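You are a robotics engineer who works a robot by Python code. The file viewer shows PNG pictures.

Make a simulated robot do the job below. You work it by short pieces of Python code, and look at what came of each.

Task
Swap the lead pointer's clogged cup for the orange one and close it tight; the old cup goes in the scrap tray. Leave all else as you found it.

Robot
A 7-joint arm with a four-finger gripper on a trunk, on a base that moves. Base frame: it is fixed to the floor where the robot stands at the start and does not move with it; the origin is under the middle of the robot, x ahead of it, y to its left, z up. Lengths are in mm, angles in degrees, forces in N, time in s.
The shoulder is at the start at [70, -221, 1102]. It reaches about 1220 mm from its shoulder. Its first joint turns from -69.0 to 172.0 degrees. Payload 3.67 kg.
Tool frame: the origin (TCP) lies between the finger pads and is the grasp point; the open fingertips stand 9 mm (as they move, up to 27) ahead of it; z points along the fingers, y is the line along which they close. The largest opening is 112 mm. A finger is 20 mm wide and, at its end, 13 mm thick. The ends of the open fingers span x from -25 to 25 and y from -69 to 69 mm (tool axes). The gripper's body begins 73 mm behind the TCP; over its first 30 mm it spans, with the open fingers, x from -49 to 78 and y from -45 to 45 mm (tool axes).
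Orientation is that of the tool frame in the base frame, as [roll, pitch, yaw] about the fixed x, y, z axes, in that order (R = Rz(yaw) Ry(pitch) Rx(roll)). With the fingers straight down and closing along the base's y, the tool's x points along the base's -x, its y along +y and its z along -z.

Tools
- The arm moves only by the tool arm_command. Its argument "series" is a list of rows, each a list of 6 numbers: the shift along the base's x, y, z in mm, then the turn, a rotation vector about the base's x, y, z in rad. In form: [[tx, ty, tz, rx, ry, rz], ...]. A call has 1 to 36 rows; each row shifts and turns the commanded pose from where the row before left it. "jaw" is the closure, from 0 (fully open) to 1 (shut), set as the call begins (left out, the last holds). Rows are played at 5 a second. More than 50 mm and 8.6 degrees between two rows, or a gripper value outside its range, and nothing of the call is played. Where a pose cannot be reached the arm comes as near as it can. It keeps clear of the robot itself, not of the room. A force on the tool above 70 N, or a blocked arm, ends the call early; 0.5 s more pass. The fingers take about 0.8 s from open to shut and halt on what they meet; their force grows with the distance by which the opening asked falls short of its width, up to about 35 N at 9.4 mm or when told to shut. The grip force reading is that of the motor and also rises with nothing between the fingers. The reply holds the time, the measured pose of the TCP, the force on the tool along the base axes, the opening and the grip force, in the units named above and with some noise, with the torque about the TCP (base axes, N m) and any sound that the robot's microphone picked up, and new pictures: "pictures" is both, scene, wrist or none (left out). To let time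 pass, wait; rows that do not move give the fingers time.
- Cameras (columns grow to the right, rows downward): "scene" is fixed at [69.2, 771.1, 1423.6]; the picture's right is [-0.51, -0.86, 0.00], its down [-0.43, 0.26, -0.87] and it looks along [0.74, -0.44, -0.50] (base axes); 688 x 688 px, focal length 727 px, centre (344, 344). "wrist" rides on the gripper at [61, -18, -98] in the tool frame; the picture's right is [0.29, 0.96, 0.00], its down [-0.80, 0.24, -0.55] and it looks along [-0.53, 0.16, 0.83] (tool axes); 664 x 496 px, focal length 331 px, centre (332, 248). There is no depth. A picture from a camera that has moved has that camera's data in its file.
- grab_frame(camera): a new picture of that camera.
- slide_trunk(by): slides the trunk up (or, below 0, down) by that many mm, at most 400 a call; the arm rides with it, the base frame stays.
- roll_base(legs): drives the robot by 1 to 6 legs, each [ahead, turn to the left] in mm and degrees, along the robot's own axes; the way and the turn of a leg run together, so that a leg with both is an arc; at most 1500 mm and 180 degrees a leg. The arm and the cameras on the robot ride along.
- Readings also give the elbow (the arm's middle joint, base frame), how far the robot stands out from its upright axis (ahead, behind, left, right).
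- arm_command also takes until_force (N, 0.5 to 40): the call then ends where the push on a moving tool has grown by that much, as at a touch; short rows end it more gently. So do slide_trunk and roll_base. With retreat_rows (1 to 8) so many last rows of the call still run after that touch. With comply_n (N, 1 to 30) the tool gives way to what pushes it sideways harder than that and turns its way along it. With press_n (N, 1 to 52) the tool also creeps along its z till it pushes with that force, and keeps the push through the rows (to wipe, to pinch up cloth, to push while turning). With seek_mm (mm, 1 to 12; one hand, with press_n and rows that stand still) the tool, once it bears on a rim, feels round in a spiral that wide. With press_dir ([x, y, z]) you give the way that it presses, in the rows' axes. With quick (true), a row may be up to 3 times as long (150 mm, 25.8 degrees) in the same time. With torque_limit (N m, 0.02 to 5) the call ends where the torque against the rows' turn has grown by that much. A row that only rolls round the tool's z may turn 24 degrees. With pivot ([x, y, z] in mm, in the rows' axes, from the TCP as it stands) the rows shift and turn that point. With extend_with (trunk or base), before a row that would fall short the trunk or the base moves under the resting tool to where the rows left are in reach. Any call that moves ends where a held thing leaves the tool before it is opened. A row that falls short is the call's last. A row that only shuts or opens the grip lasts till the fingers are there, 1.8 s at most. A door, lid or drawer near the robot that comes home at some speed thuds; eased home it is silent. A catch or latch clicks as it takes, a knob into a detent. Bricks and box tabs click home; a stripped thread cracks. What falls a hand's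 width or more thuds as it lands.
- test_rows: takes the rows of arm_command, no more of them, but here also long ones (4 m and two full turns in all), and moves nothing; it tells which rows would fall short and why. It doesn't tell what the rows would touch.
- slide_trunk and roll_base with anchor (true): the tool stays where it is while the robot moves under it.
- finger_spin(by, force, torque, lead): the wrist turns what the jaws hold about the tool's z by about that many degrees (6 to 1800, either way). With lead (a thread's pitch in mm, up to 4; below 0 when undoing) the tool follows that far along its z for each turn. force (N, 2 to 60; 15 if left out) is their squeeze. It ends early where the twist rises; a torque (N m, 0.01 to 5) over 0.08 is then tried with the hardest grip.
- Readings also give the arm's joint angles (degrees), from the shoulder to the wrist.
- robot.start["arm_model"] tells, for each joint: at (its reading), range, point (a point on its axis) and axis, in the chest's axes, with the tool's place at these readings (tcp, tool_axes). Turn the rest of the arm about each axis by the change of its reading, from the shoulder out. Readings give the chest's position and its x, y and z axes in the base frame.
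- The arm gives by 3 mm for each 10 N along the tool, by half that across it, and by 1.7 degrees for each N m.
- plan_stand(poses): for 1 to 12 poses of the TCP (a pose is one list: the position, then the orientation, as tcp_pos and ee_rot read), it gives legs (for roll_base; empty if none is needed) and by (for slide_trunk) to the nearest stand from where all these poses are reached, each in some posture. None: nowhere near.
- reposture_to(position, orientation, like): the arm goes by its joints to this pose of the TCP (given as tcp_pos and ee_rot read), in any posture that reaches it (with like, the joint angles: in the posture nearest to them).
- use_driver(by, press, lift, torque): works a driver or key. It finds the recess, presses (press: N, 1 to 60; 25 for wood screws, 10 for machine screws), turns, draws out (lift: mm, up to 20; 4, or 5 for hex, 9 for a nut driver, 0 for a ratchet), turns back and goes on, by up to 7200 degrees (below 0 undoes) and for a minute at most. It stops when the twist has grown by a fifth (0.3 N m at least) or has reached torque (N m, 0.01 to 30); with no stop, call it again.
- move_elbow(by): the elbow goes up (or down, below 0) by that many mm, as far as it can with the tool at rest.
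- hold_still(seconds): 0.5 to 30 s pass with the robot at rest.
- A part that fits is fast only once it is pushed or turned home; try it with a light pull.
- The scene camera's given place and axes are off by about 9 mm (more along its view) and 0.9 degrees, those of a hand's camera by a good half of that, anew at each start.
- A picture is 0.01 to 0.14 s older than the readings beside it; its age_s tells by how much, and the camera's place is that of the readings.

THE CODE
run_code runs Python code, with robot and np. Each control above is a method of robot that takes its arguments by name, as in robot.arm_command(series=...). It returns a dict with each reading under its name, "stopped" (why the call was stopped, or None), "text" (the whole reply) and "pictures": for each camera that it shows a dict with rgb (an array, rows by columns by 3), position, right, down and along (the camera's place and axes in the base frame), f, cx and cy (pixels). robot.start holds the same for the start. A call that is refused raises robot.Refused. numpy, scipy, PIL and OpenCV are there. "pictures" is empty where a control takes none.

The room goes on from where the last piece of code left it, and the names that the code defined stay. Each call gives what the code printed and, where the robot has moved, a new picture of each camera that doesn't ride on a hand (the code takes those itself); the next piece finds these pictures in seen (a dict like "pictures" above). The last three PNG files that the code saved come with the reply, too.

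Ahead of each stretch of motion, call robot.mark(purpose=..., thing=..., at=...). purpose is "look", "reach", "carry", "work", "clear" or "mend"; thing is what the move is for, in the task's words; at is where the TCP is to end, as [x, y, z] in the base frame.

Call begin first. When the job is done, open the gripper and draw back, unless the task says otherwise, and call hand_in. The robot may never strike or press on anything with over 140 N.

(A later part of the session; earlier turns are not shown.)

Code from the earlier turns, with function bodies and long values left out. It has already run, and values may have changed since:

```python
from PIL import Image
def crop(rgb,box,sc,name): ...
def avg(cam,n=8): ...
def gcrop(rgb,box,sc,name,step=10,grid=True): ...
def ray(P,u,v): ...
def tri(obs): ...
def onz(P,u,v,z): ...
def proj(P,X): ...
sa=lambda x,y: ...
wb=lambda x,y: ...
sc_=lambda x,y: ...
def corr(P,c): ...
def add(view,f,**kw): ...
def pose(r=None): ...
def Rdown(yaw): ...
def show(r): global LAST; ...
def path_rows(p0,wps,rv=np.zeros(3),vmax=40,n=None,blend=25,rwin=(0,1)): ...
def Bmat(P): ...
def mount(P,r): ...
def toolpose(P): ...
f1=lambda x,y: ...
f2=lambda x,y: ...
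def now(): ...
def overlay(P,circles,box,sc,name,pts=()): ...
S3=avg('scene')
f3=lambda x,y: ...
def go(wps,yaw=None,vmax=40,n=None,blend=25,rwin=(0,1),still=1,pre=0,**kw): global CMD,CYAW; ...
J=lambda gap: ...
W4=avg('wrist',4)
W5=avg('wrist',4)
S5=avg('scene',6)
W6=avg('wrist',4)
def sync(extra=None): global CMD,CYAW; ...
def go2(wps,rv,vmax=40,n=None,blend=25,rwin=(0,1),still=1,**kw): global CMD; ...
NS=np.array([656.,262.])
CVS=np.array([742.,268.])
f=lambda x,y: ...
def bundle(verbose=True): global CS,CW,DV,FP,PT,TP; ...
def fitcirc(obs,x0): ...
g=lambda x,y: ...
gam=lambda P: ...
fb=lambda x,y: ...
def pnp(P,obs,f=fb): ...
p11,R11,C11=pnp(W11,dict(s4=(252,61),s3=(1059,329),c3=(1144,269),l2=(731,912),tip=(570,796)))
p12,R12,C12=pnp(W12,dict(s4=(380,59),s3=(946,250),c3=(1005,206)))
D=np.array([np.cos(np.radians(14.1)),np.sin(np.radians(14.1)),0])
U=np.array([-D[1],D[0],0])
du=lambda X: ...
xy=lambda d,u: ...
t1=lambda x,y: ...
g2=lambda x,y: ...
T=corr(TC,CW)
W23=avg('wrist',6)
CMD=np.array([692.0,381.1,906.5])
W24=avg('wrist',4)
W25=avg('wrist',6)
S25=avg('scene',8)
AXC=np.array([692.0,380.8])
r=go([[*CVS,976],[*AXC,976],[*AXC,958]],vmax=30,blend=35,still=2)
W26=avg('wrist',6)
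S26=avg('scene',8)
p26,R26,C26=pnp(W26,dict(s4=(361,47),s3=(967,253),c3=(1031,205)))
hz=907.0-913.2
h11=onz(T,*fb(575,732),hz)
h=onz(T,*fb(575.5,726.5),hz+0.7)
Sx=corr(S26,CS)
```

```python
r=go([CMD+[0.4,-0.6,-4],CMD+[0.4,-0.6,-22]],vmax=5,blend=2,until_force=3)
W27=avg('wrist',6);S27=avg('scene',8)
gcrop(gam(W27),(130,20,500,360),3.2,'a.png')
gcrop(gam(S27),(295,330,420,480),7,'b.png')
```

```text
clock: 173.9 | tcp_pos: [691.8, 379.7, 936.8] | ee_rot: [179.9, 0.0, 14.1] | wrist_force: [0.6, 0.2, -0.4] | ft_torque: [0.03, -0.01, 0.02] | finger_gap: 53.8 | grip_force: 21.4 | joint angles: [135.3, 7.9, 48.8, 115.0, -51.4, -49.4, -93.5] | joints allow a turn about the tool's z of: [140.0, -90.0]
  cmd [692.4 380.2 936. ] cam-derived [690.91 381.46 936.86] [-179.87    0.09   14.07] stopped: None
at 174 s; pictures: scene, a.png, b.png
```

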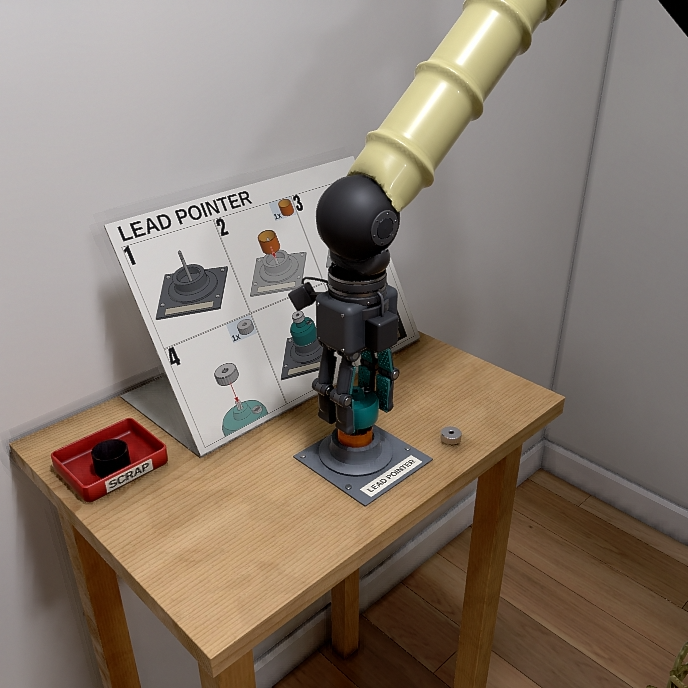

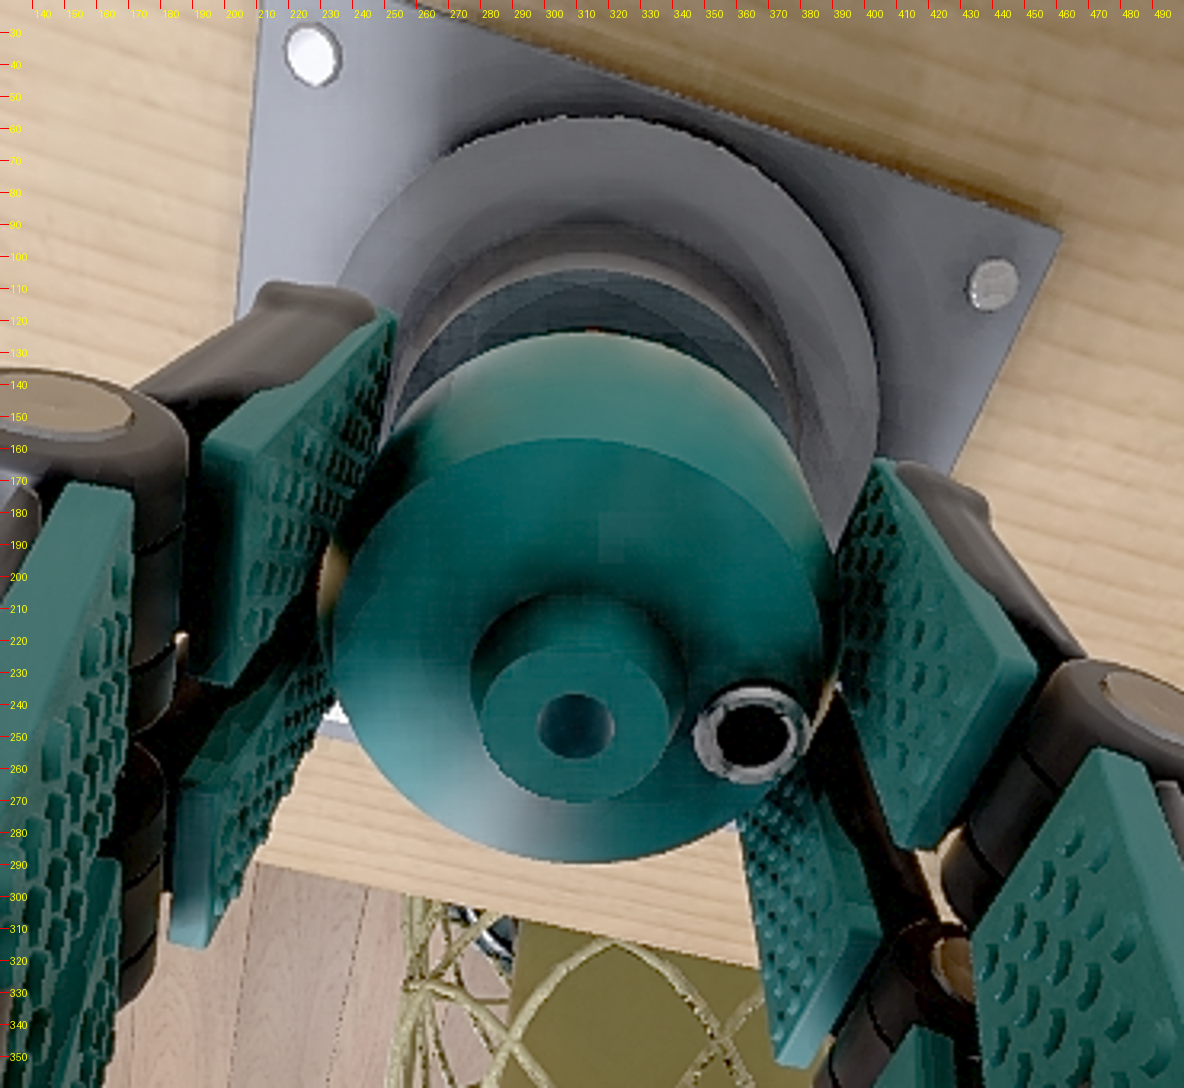

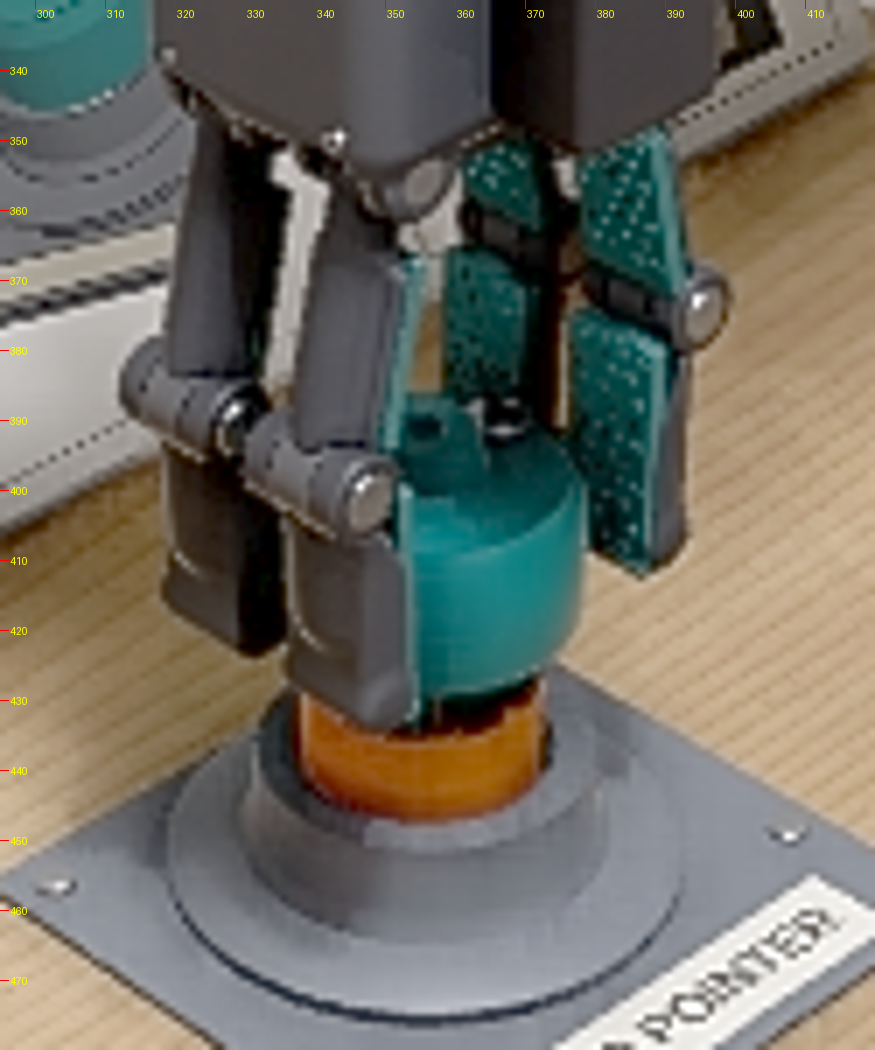

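```python
p27,R27,C27=pnp(W27,dict(s4=(313,55),s3=(993,284),c3=(1063,231)))
hw=p27+R27@h;off=np.array([692.0,381.5])-hw[:2];print(hw,off)
assert np.linalg.norm(off)<1.5
rows=[[off[0]*0.6,off[1]*0.6,-1.5,0,0,0],[off[0]*0.4,off[1]*0.4,-1.5,0,0,0]]+[[0,0,-2.5,0,0,0]]*9+[[0,0,-1,0,0,0]]*8
CMD[:2]+=off
r=show(robot.arm_command(series=rows,until_force=4))
p,R=now();print(p,R.as_euler('xyz',degrees=True),r['stopped'])
W28=avg('wrist',6);S28=avg('scene',8)
gcrop(gam(W28),(130,20,500,360),3.2,'a.png')
gcrop(gam(S28),(295,330,420,480),7,'b.png')
```

```text
tool [692.44 381.04 937.26] [-179.89    0.07   14.  ] maxres 0.8260982534303594
[692.79 381.16 942.76] [-0.79  0.34]
clock: 178.1 | tcp_pos: [692.2, 382.8, 908.0] | ee_rot: [-180.0, 0.0, 14.1] | wrist_force: [-0.7, -0.6, 1.0] | ft_torque: [0.03, 0.03, -0.01] | finger_gap: 53.8 | grip_force: 21.3 | joint angles: [133.8, 6.4, 47.0, 115.3, -53.1, -46.5, -92.3] | joints allow a turn about the tool's z of: [130.0, -90.0] | stopped in row 18: the force on the tool changed by as much as was asked; the commanded pose now lies on the row's line, as far along as the tool got
[690.7  381.32 908.28] [-179.83    0.03   14.11] stopped in row 18: the force on the tool changed by as much as was asked; the commanded pose now lies on the row's line, as far along as the tool got
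at 178 s; pictures: scene, a.png, b.png
```

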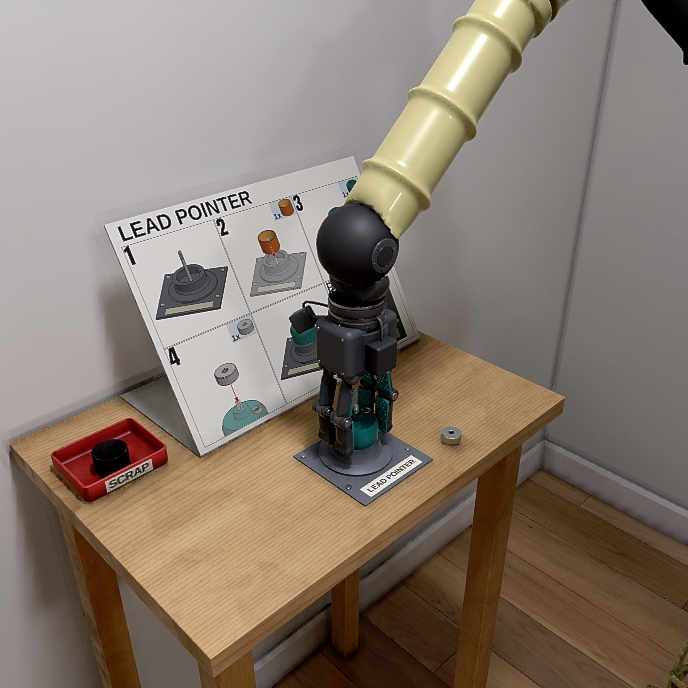

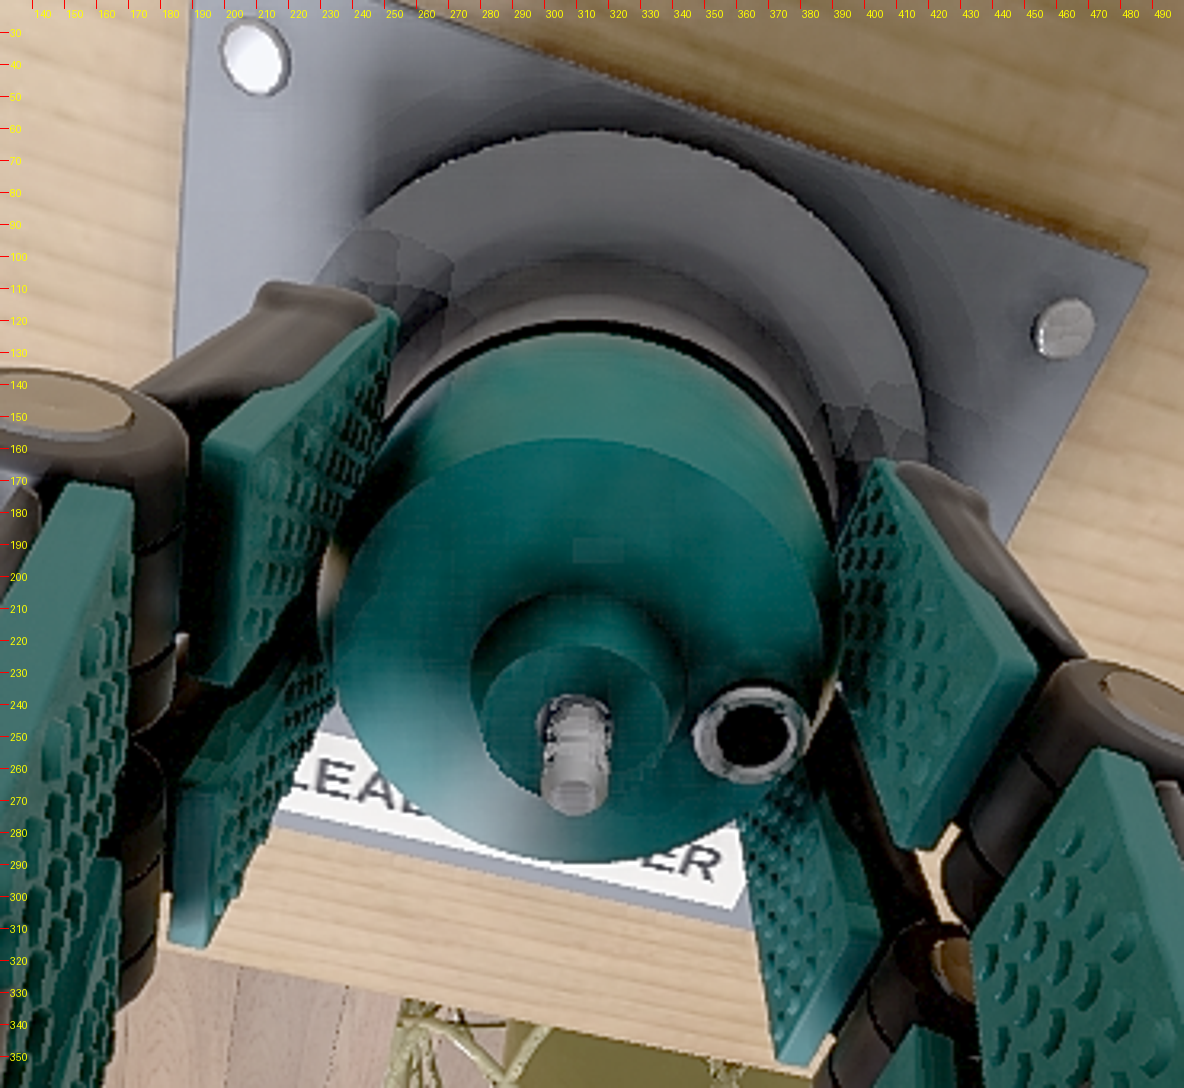

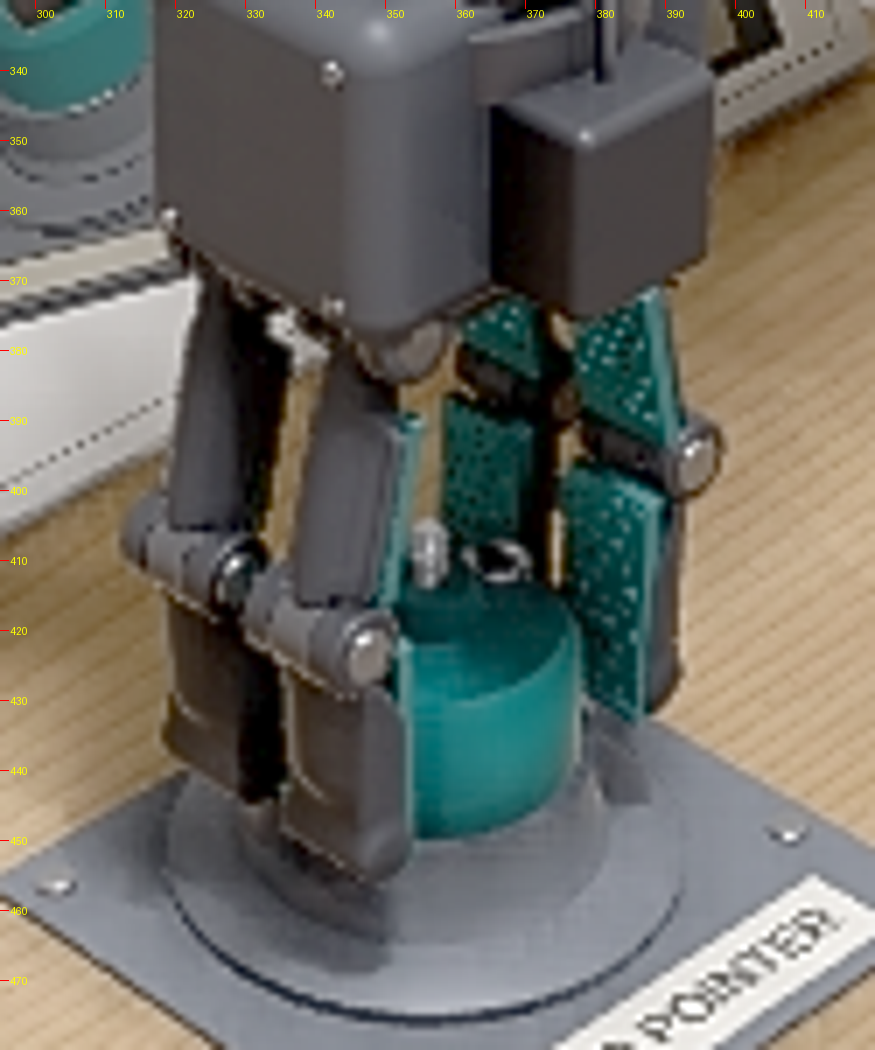

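```python
CMD[2]=907.2
robot.mark(purpose='clear',thing="lead pointer's cover",at=[692,381.4,965])
r=show(robot.arm_command(series=[[0]*6]*3,jaw=J(67)))
robot.mark(purpose='reach',thing="lead pointer's nut",at=[*NS,879.5])
r=go([[*CMD[:2],970],[*NS,970],[*NS,879.3]],blend=30,vmax=30)
W29=avg('wrist',6);S29=avg('scene',8)
gcrop(W29['rgb'],(200,100,440,330),5,'a.png')
gcrop(S29['rgb'],(305,350,480,480),6,'b.png')
```

```text
clock: 179.0 | tcp_pos: [692.5, 382.7, 907.8] | ee_rot: [-180.0, 0.0, 14.1] | wrist_force: [0.0, 0.3, 0.3] | mean force: [0.07, -0.02, 0.34] | ft_torque: [0.01, -0.02, 0.0] | finger_gap: 66.1 | grip_force: 0.0 | joint angles: [133.8, 6.4, 47.0, 115.3, -53.2, -46.4, -92.3] | joints allow a turn about the tool's z of: [130.0, -90.0]
clock: 181.9 | tcp_pos: [656.8, 263.3, 879.1] | ee_rot: [-180.0, 0.0, 14.1] | wrist_force: [-0.4, 0.8, 0.2] | ft_torque: [0.03, -0.01, 0.0] | finger_gap: 66.1 | grip_force: 0.1 | joint angles: [139.1, 10.9, 40.2, 131.4, -61.6, -37.1, -84.9] | joints allow a turn about the tool's z of: [170.0, -100.0]
  cmd [656.  262.  879.3] cam-derived [654.56 262.88 878.09] [-179.77    0.05   14.13] stopped: None
at 182 s; pictures: scene, a.png, b.png
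```

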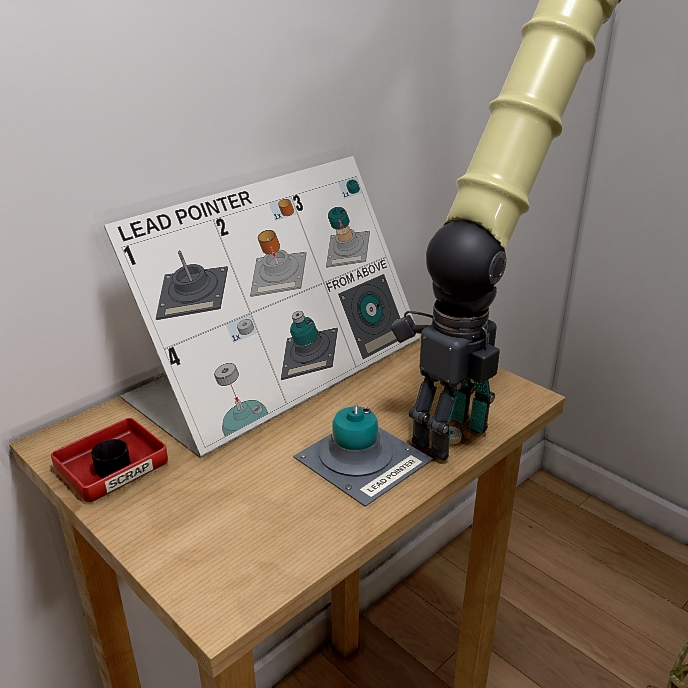

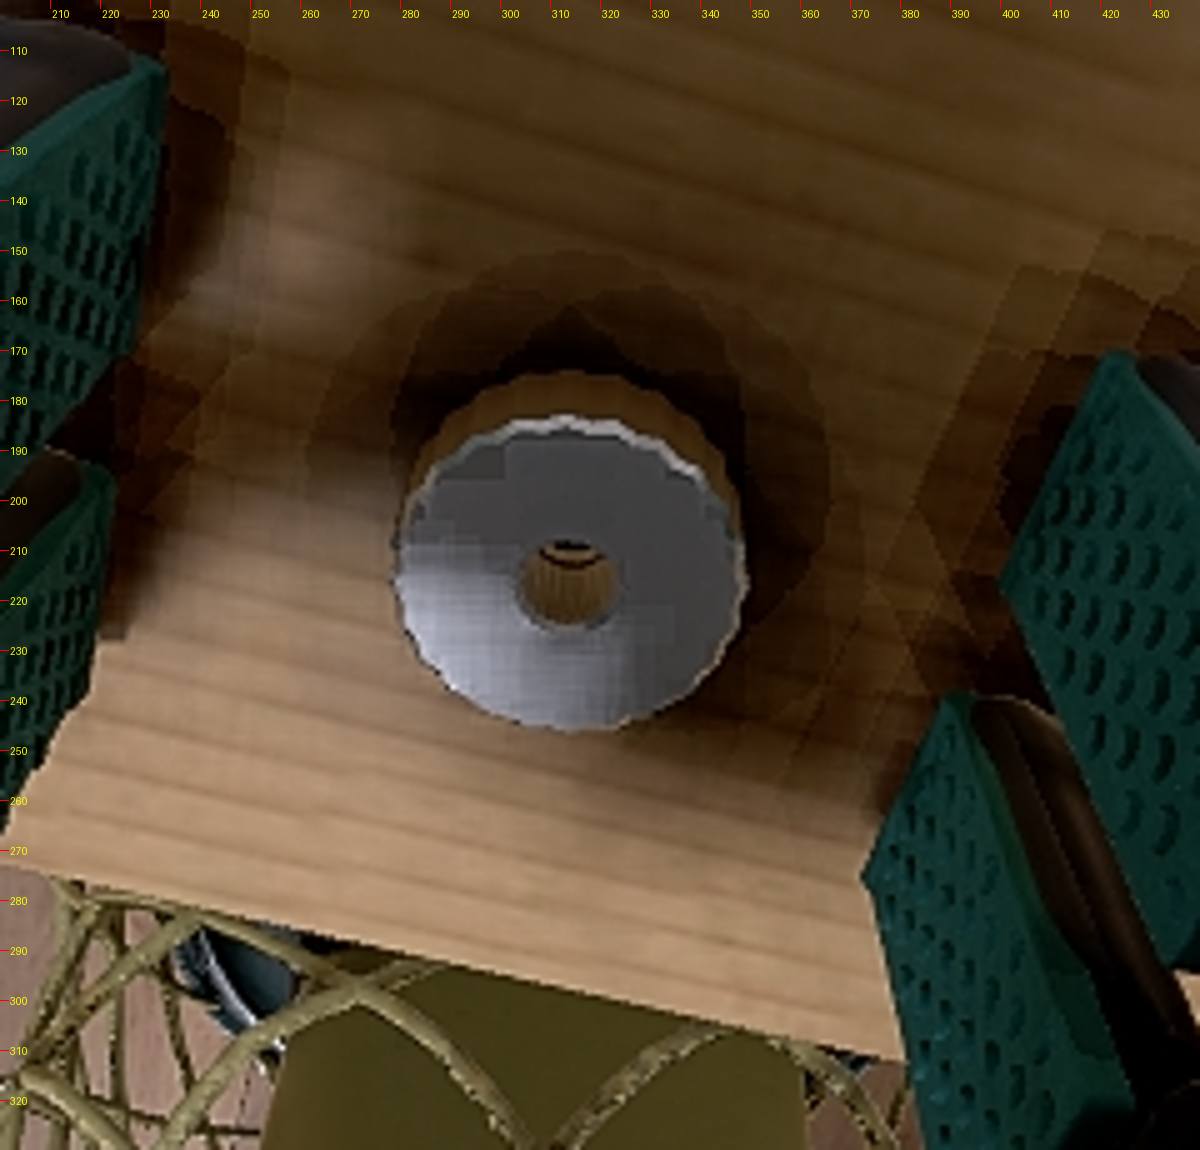

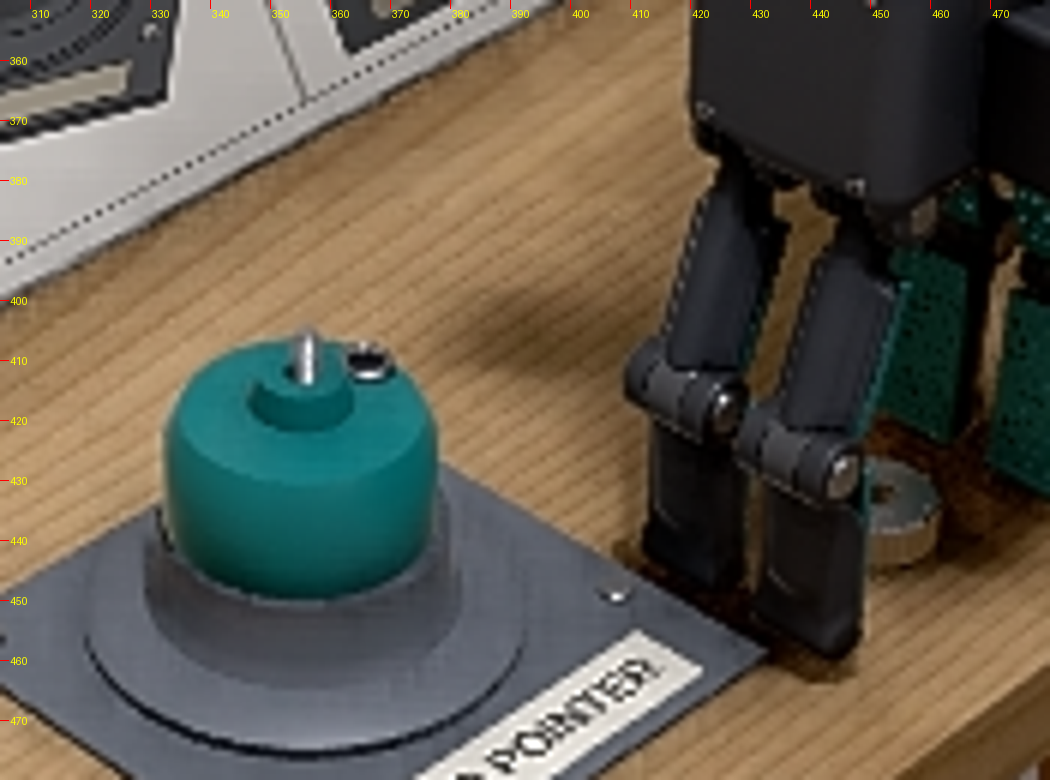

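```python
print(onz(T,200+568/5,100+586/5,17.0),onz(T,200+562/5,100+570/5,17.7))
r=go([CMD-0.8*D-0.2*U+[0,0,0.5]],n=2,still=3,jaw=J(17))
assert 21<r['finger_gap']<27
robot.mark(purpose='carry',thing="lead pointer's nut",at=[692,381.4,950])
AXC=np.array([692.2,380.5])
r=go([[*CMD[:2],976],[*AXC,976],[*AXC,957.5]],vmax=30,blend=35,still=2)
W30=avg('wrist',6);S30=avg('scene',8)
gcrop(gam(W30),(130,20,500,360),3.2,'a.png')
gcrop(gam(W30),(265,160,360,255),10,'c.png')
gcrop(gam(S30),(315,360,400,460),10,'b.png')
```

```text
[-1.18  0.71 17.  ] [-0.39  0.01 17.7 ]
clock: 183.7 | tcp_pos: [656.8, 262.9, 879.2] | ee_rot: [-180.0, 0.1, 14.1] | wrist_force: [0.8, 0.0, 0.2] | mean force: [0.12, 0.48, 0.14] | ft_torque: [0.01, -0.04, 0.0] | finger_gap: 23.6 | grip_force: 18.5 | joint angles: [139.1, 10.9, 40.2, 131.5, -61.6, -37.0, -84.9] | joints allow a turn about the tool's z of: [170.0, -100.0]
  cmd [655.27 261.61 879.8 ] cam-derived [654.5  262.43 878.2 ] [-179.74    0.08   14.14] stopped: None
clock: 186.4 | tcp_pos: [693.6, 381.9, 956.7] | ee_rot: [-180.0, 0.1, 14.1] | wrist_force: [-0.2, 0.1, -0.5] | mean force: [-0.09, -0.4, -0.73] | ft_torque: [0.02, 0.0, 0.0] | finger_gap: 23.6 | grip_force: 18.7 | joint angles: [136.7, 8.6, 49.4, 114.7, -49.6, -50.8, -94.8] | joints allow a turn about the tool's z of: [140.0, -90.0]
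  cmd [692.2 380.5 957.5] cam-derived [691.83 381.51 955.83] [-179.79    0.09   14.16] stopped: None
at 186 s; pictures: scene, a.png, c.png, b.png
```

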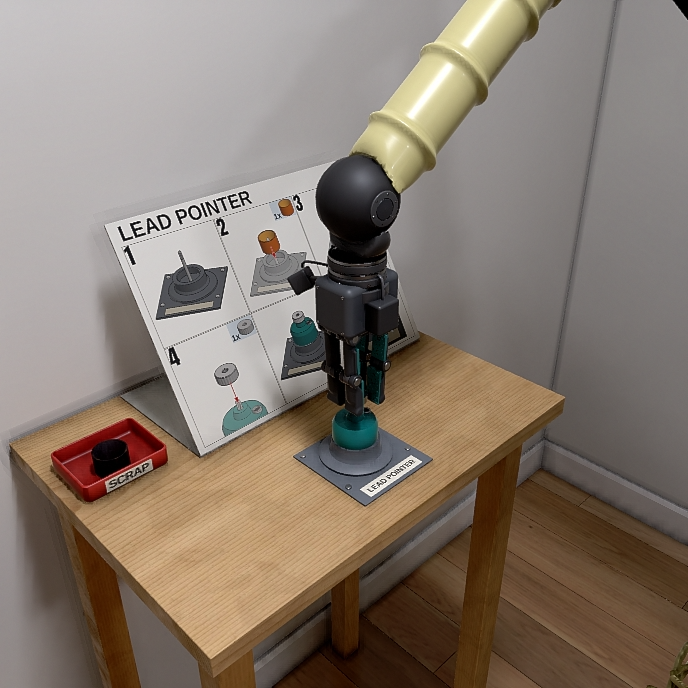

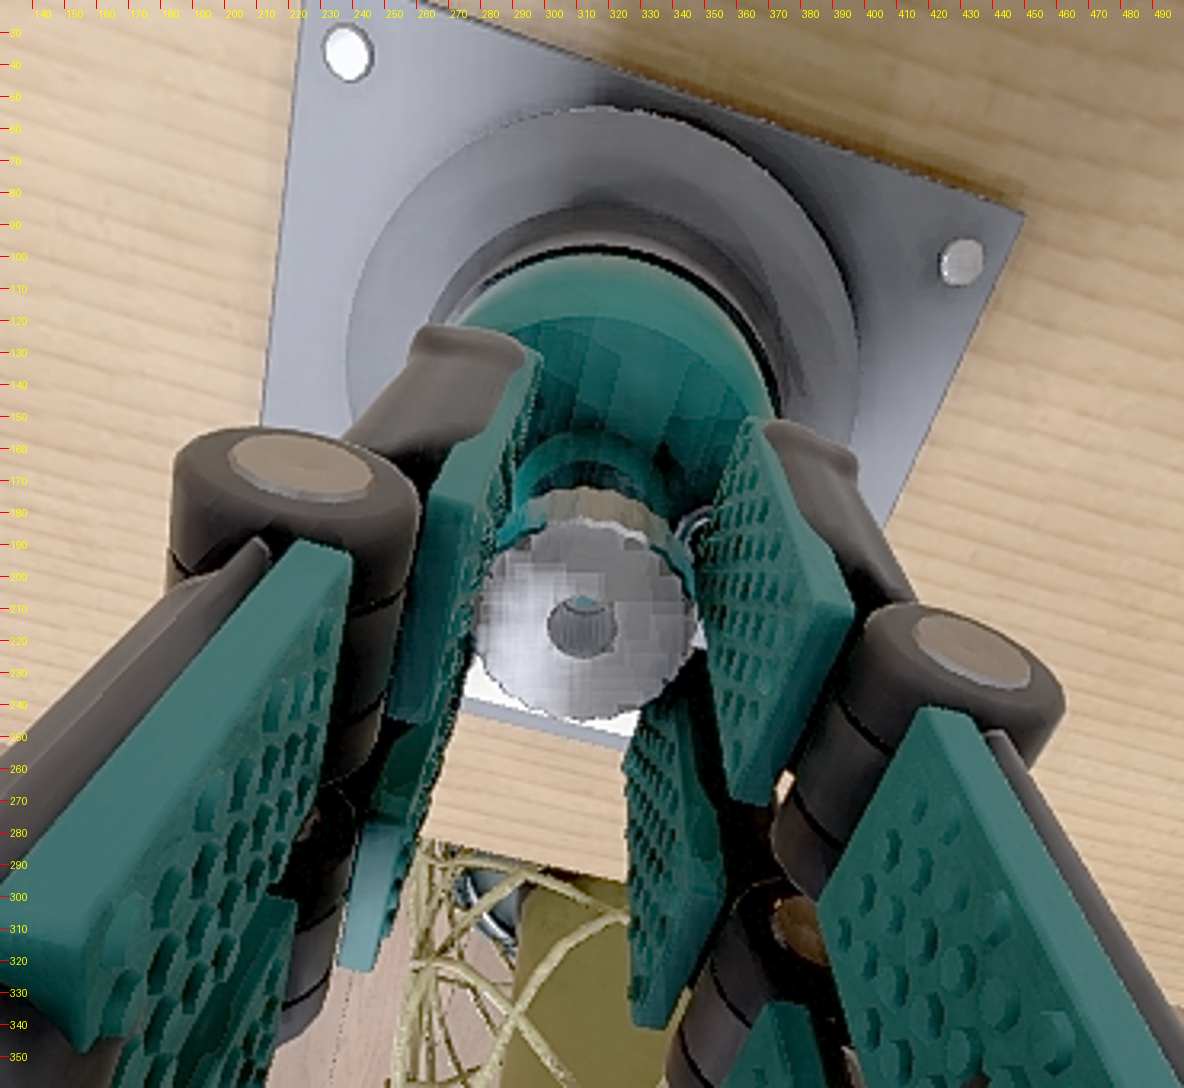

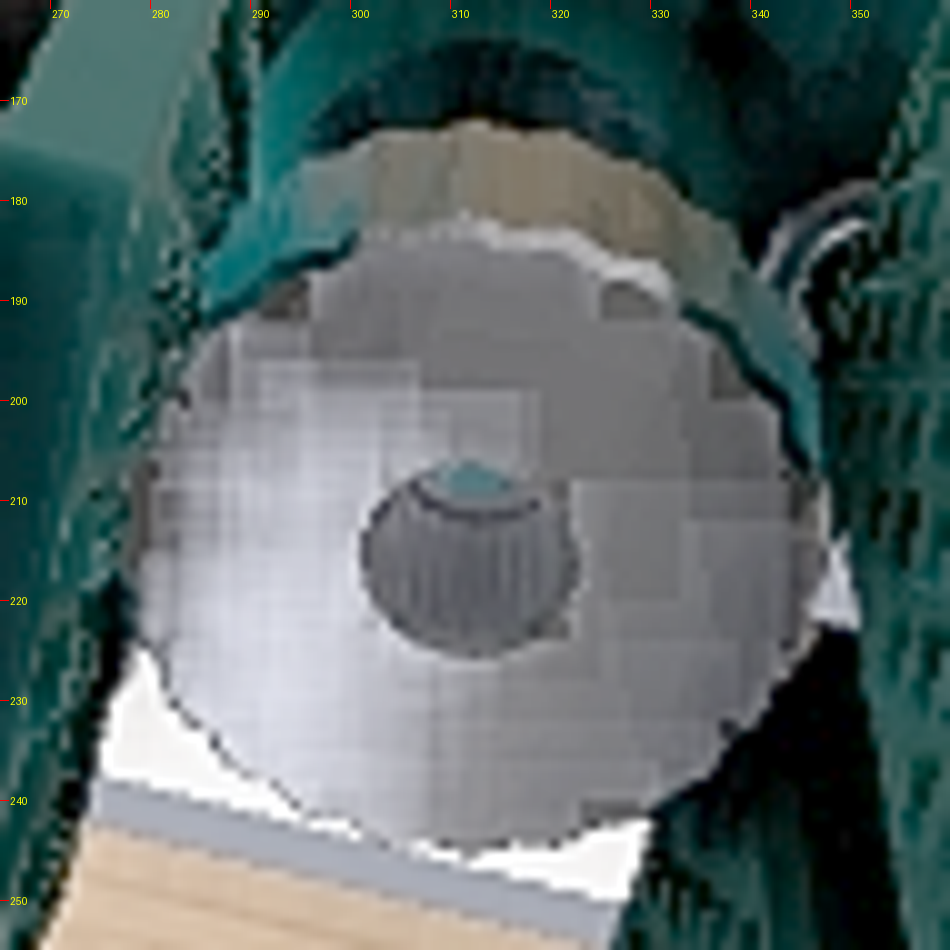

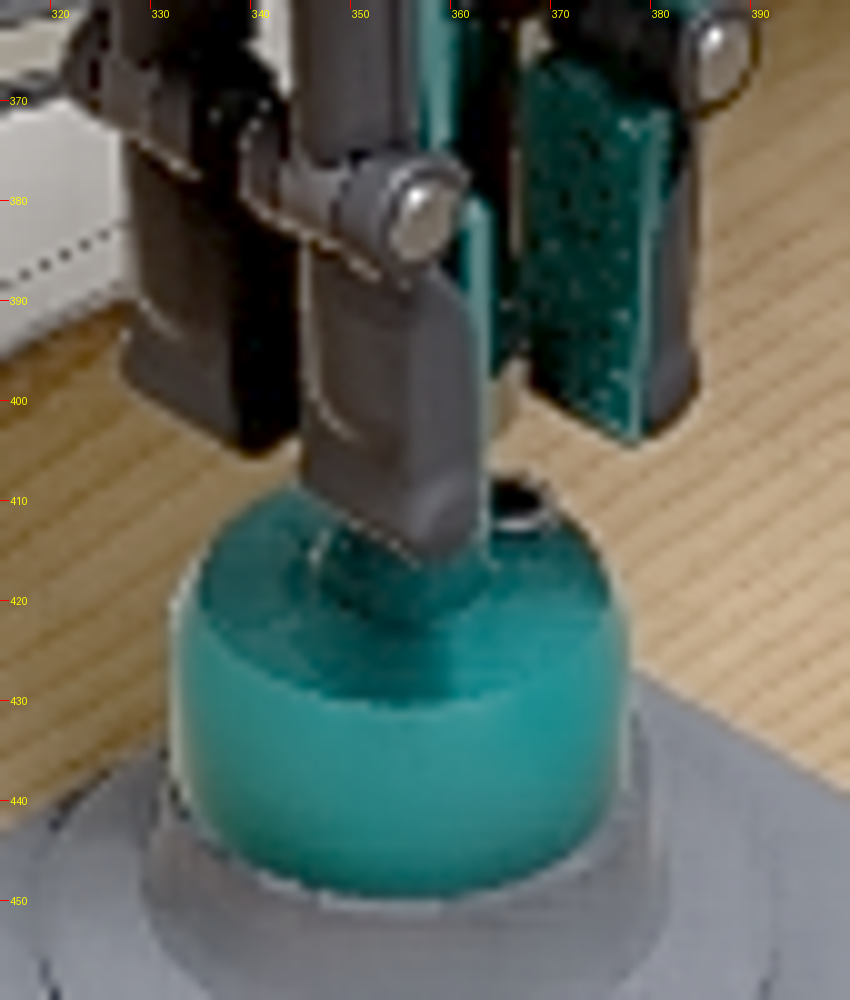

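```python
p30,R30,C30=pnp(W30,dict(s4=(348,54),s3=(961,262),c3=(1025,214)))
p28,R28,C28=pnp(W28,dict(s4=(255,60),s3=(1063,328),c3=(1148,267),tip=(573,794)))
p28,R28,C28=pnp(W28,dict(s4=(255,60),s3=(1063,328),c3=(1148,267)))
print('tip from W28',onz(C28,*fb(573,794),923.05))
for z in (16,16.5,17,17.5): 
    hn=onz(T,312.0,215.9,z);print(hn,p30+R30@hn)
```

```text
tool [692.63 381.2  957.14] [-179.81    0.08   14.07] maxres 0.8061212224624228
tool [691.79 381.72 907.37] [-179.87    0.04   13.97] maxres 1.059433967641695
tool [691.76 381.68 907.56] [-179.84    0.02   13.98] maxres 0.9387579035737019
tip from W28 [691.7  381.26 923.05]
[-0.29 -0.09 16.  ] [692.28 381.27 941.14]
[-0.56 -0.05 16.5 ] [692.04 381.16 940.64]
[-0.82  0.   17.  ] [691.79 381.05 940.14]
[-1.09  0.05 17.5 ] [691.54 380.94 939.64]
at 186 s; pictures: none, as the robot has not moved
```

```python
rows=[[-0.2,0.2,-1.5,0,0,0]]+[[0,0,-1.2,0,0,0]]*4+[[0,0,-0.8,0,0,0]]*10
r=show(robot.arm_command(series=rows,until_force=3))
p,R=now();print(p,R.as_euler('xyz',degrees=True),r['stopped'])
W31=avg('wrist',6);S31=avg('scene',8)
gcrop(gam(W31),(130,20,500,360),3.2,'a.png')
gcrop(gam(W31),(265,160,360,255),10,'c.png')
```

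```text
clock: 188.1 | tcp_pos: [691.1, 381.3, 951.9] | ee_rot: [-180.0, 0.1, 14.1] | wrist_force: [0.3, -0.3, -0.2] | ft_torque: [-0.03, -0.04, 0.01] | finger_gap: 23.6 | grip_force: 18.8 | joint angles: [136.4, 8.3, 49.2, 114.7, -49.9, -50.3, -94.6] | joints allow a turn about the tool's z of: [140.0, -90.0] | stopped in row 6: the force on the tool changed by as much as was asked; the commanded pose now lies on the row's line, as far along as the tool got
[692.03 382.18 950.88] [-179.87    0.21   14.11] stopped in row 6: the force on the tool changed by as much as was asked; the commanded pose now lies on the row's line, as far along as the tool got
at 188 s; pictures: scene, a.png, c.png
```

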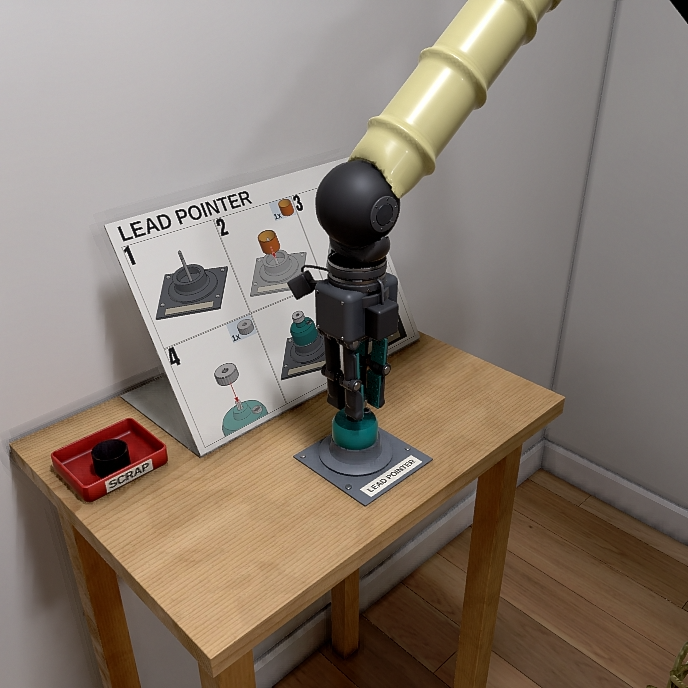

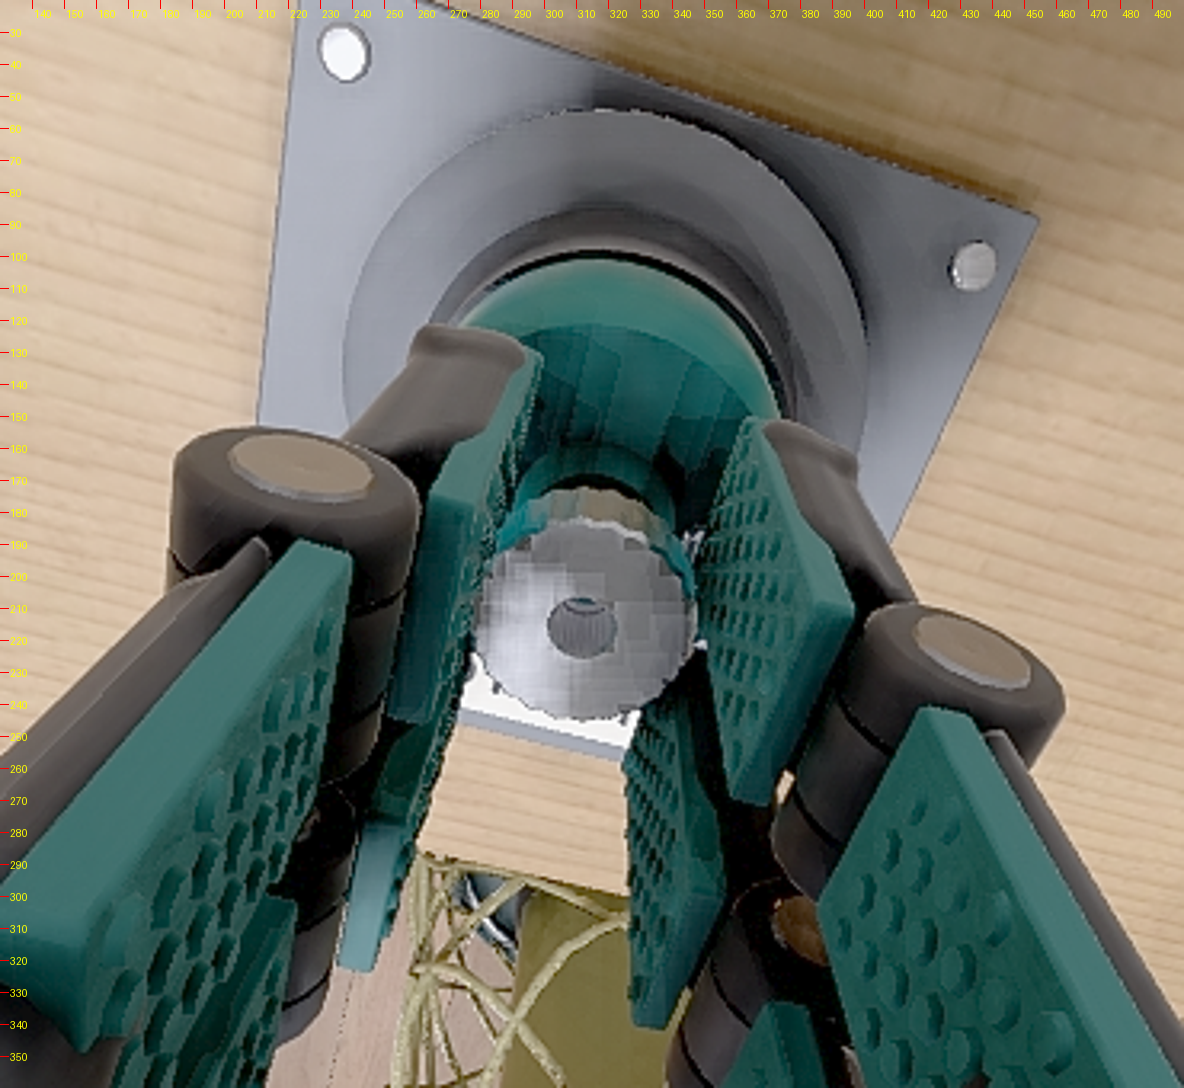

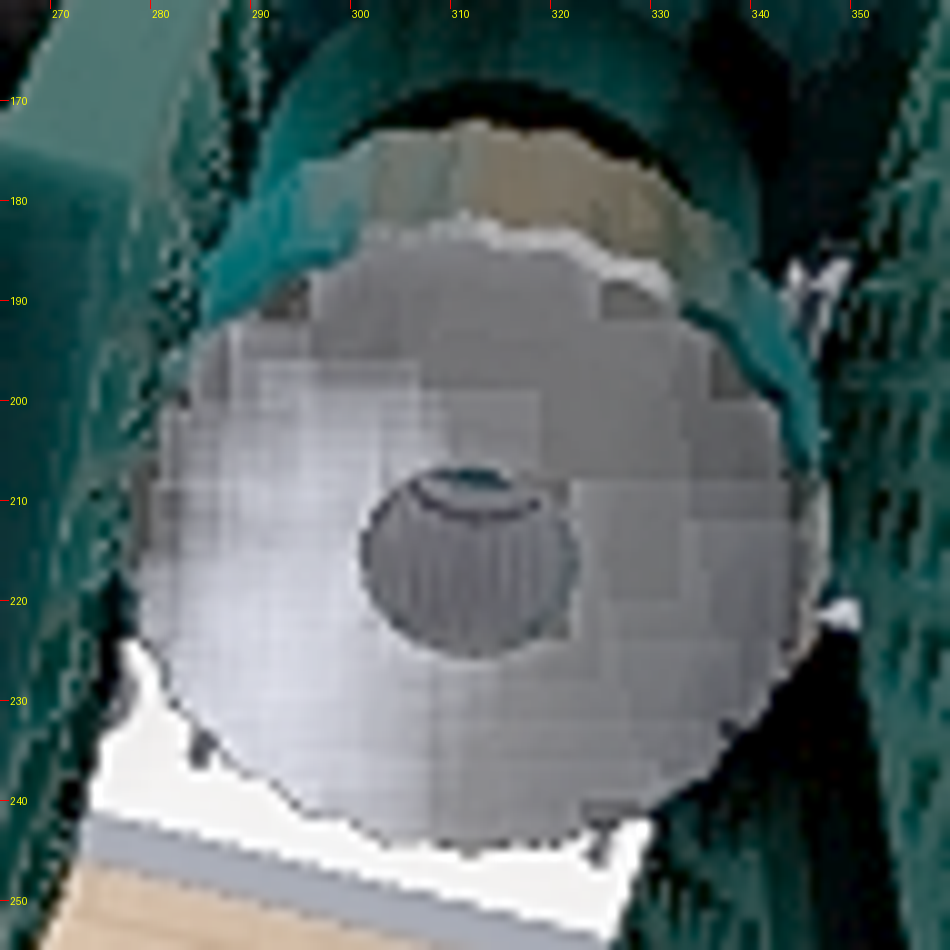

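```python
p31,R31,C31=pnp(W31,dict(s4=(344,52),s3=(972,266),c3=(1039,218)))
print(p31+R31@onz(T,312.0,215.9,16.7))
ims=[]
for S_ in (S3,S5):
    im=Image.fromarray(gam(S_).astype(np.uint8)).crop((345,390,380,425)).resize((560,560),Image.BICUBIC);ims.append(np.array(im))
Image.fromarray(np.hstack(ims)).save('a.png')
ims=[]
for W_ in (W4,W5,W6,W31):
    im=Image.fromarray(gam(W_).astype(np.uint8)).crop((272,150,352,250)).resize((480,600),Image.BICUBIC);ims.append(np.array(im))
Image.fromarray(np.vstack([np.hstack(ims[:2]),np.hstack(ims[2:])])).save('b.png')
gcrop(gam(W5),(130,20,500,360),3.2,'c.png')
```

```text
tool [692.28 381.77 952.04] [-179.88    0.21   14.07] maxres 0.5055584163690412
[691.56 381.65 935.34]
at 188 s; pictures: a.png, b.png, c.png
```

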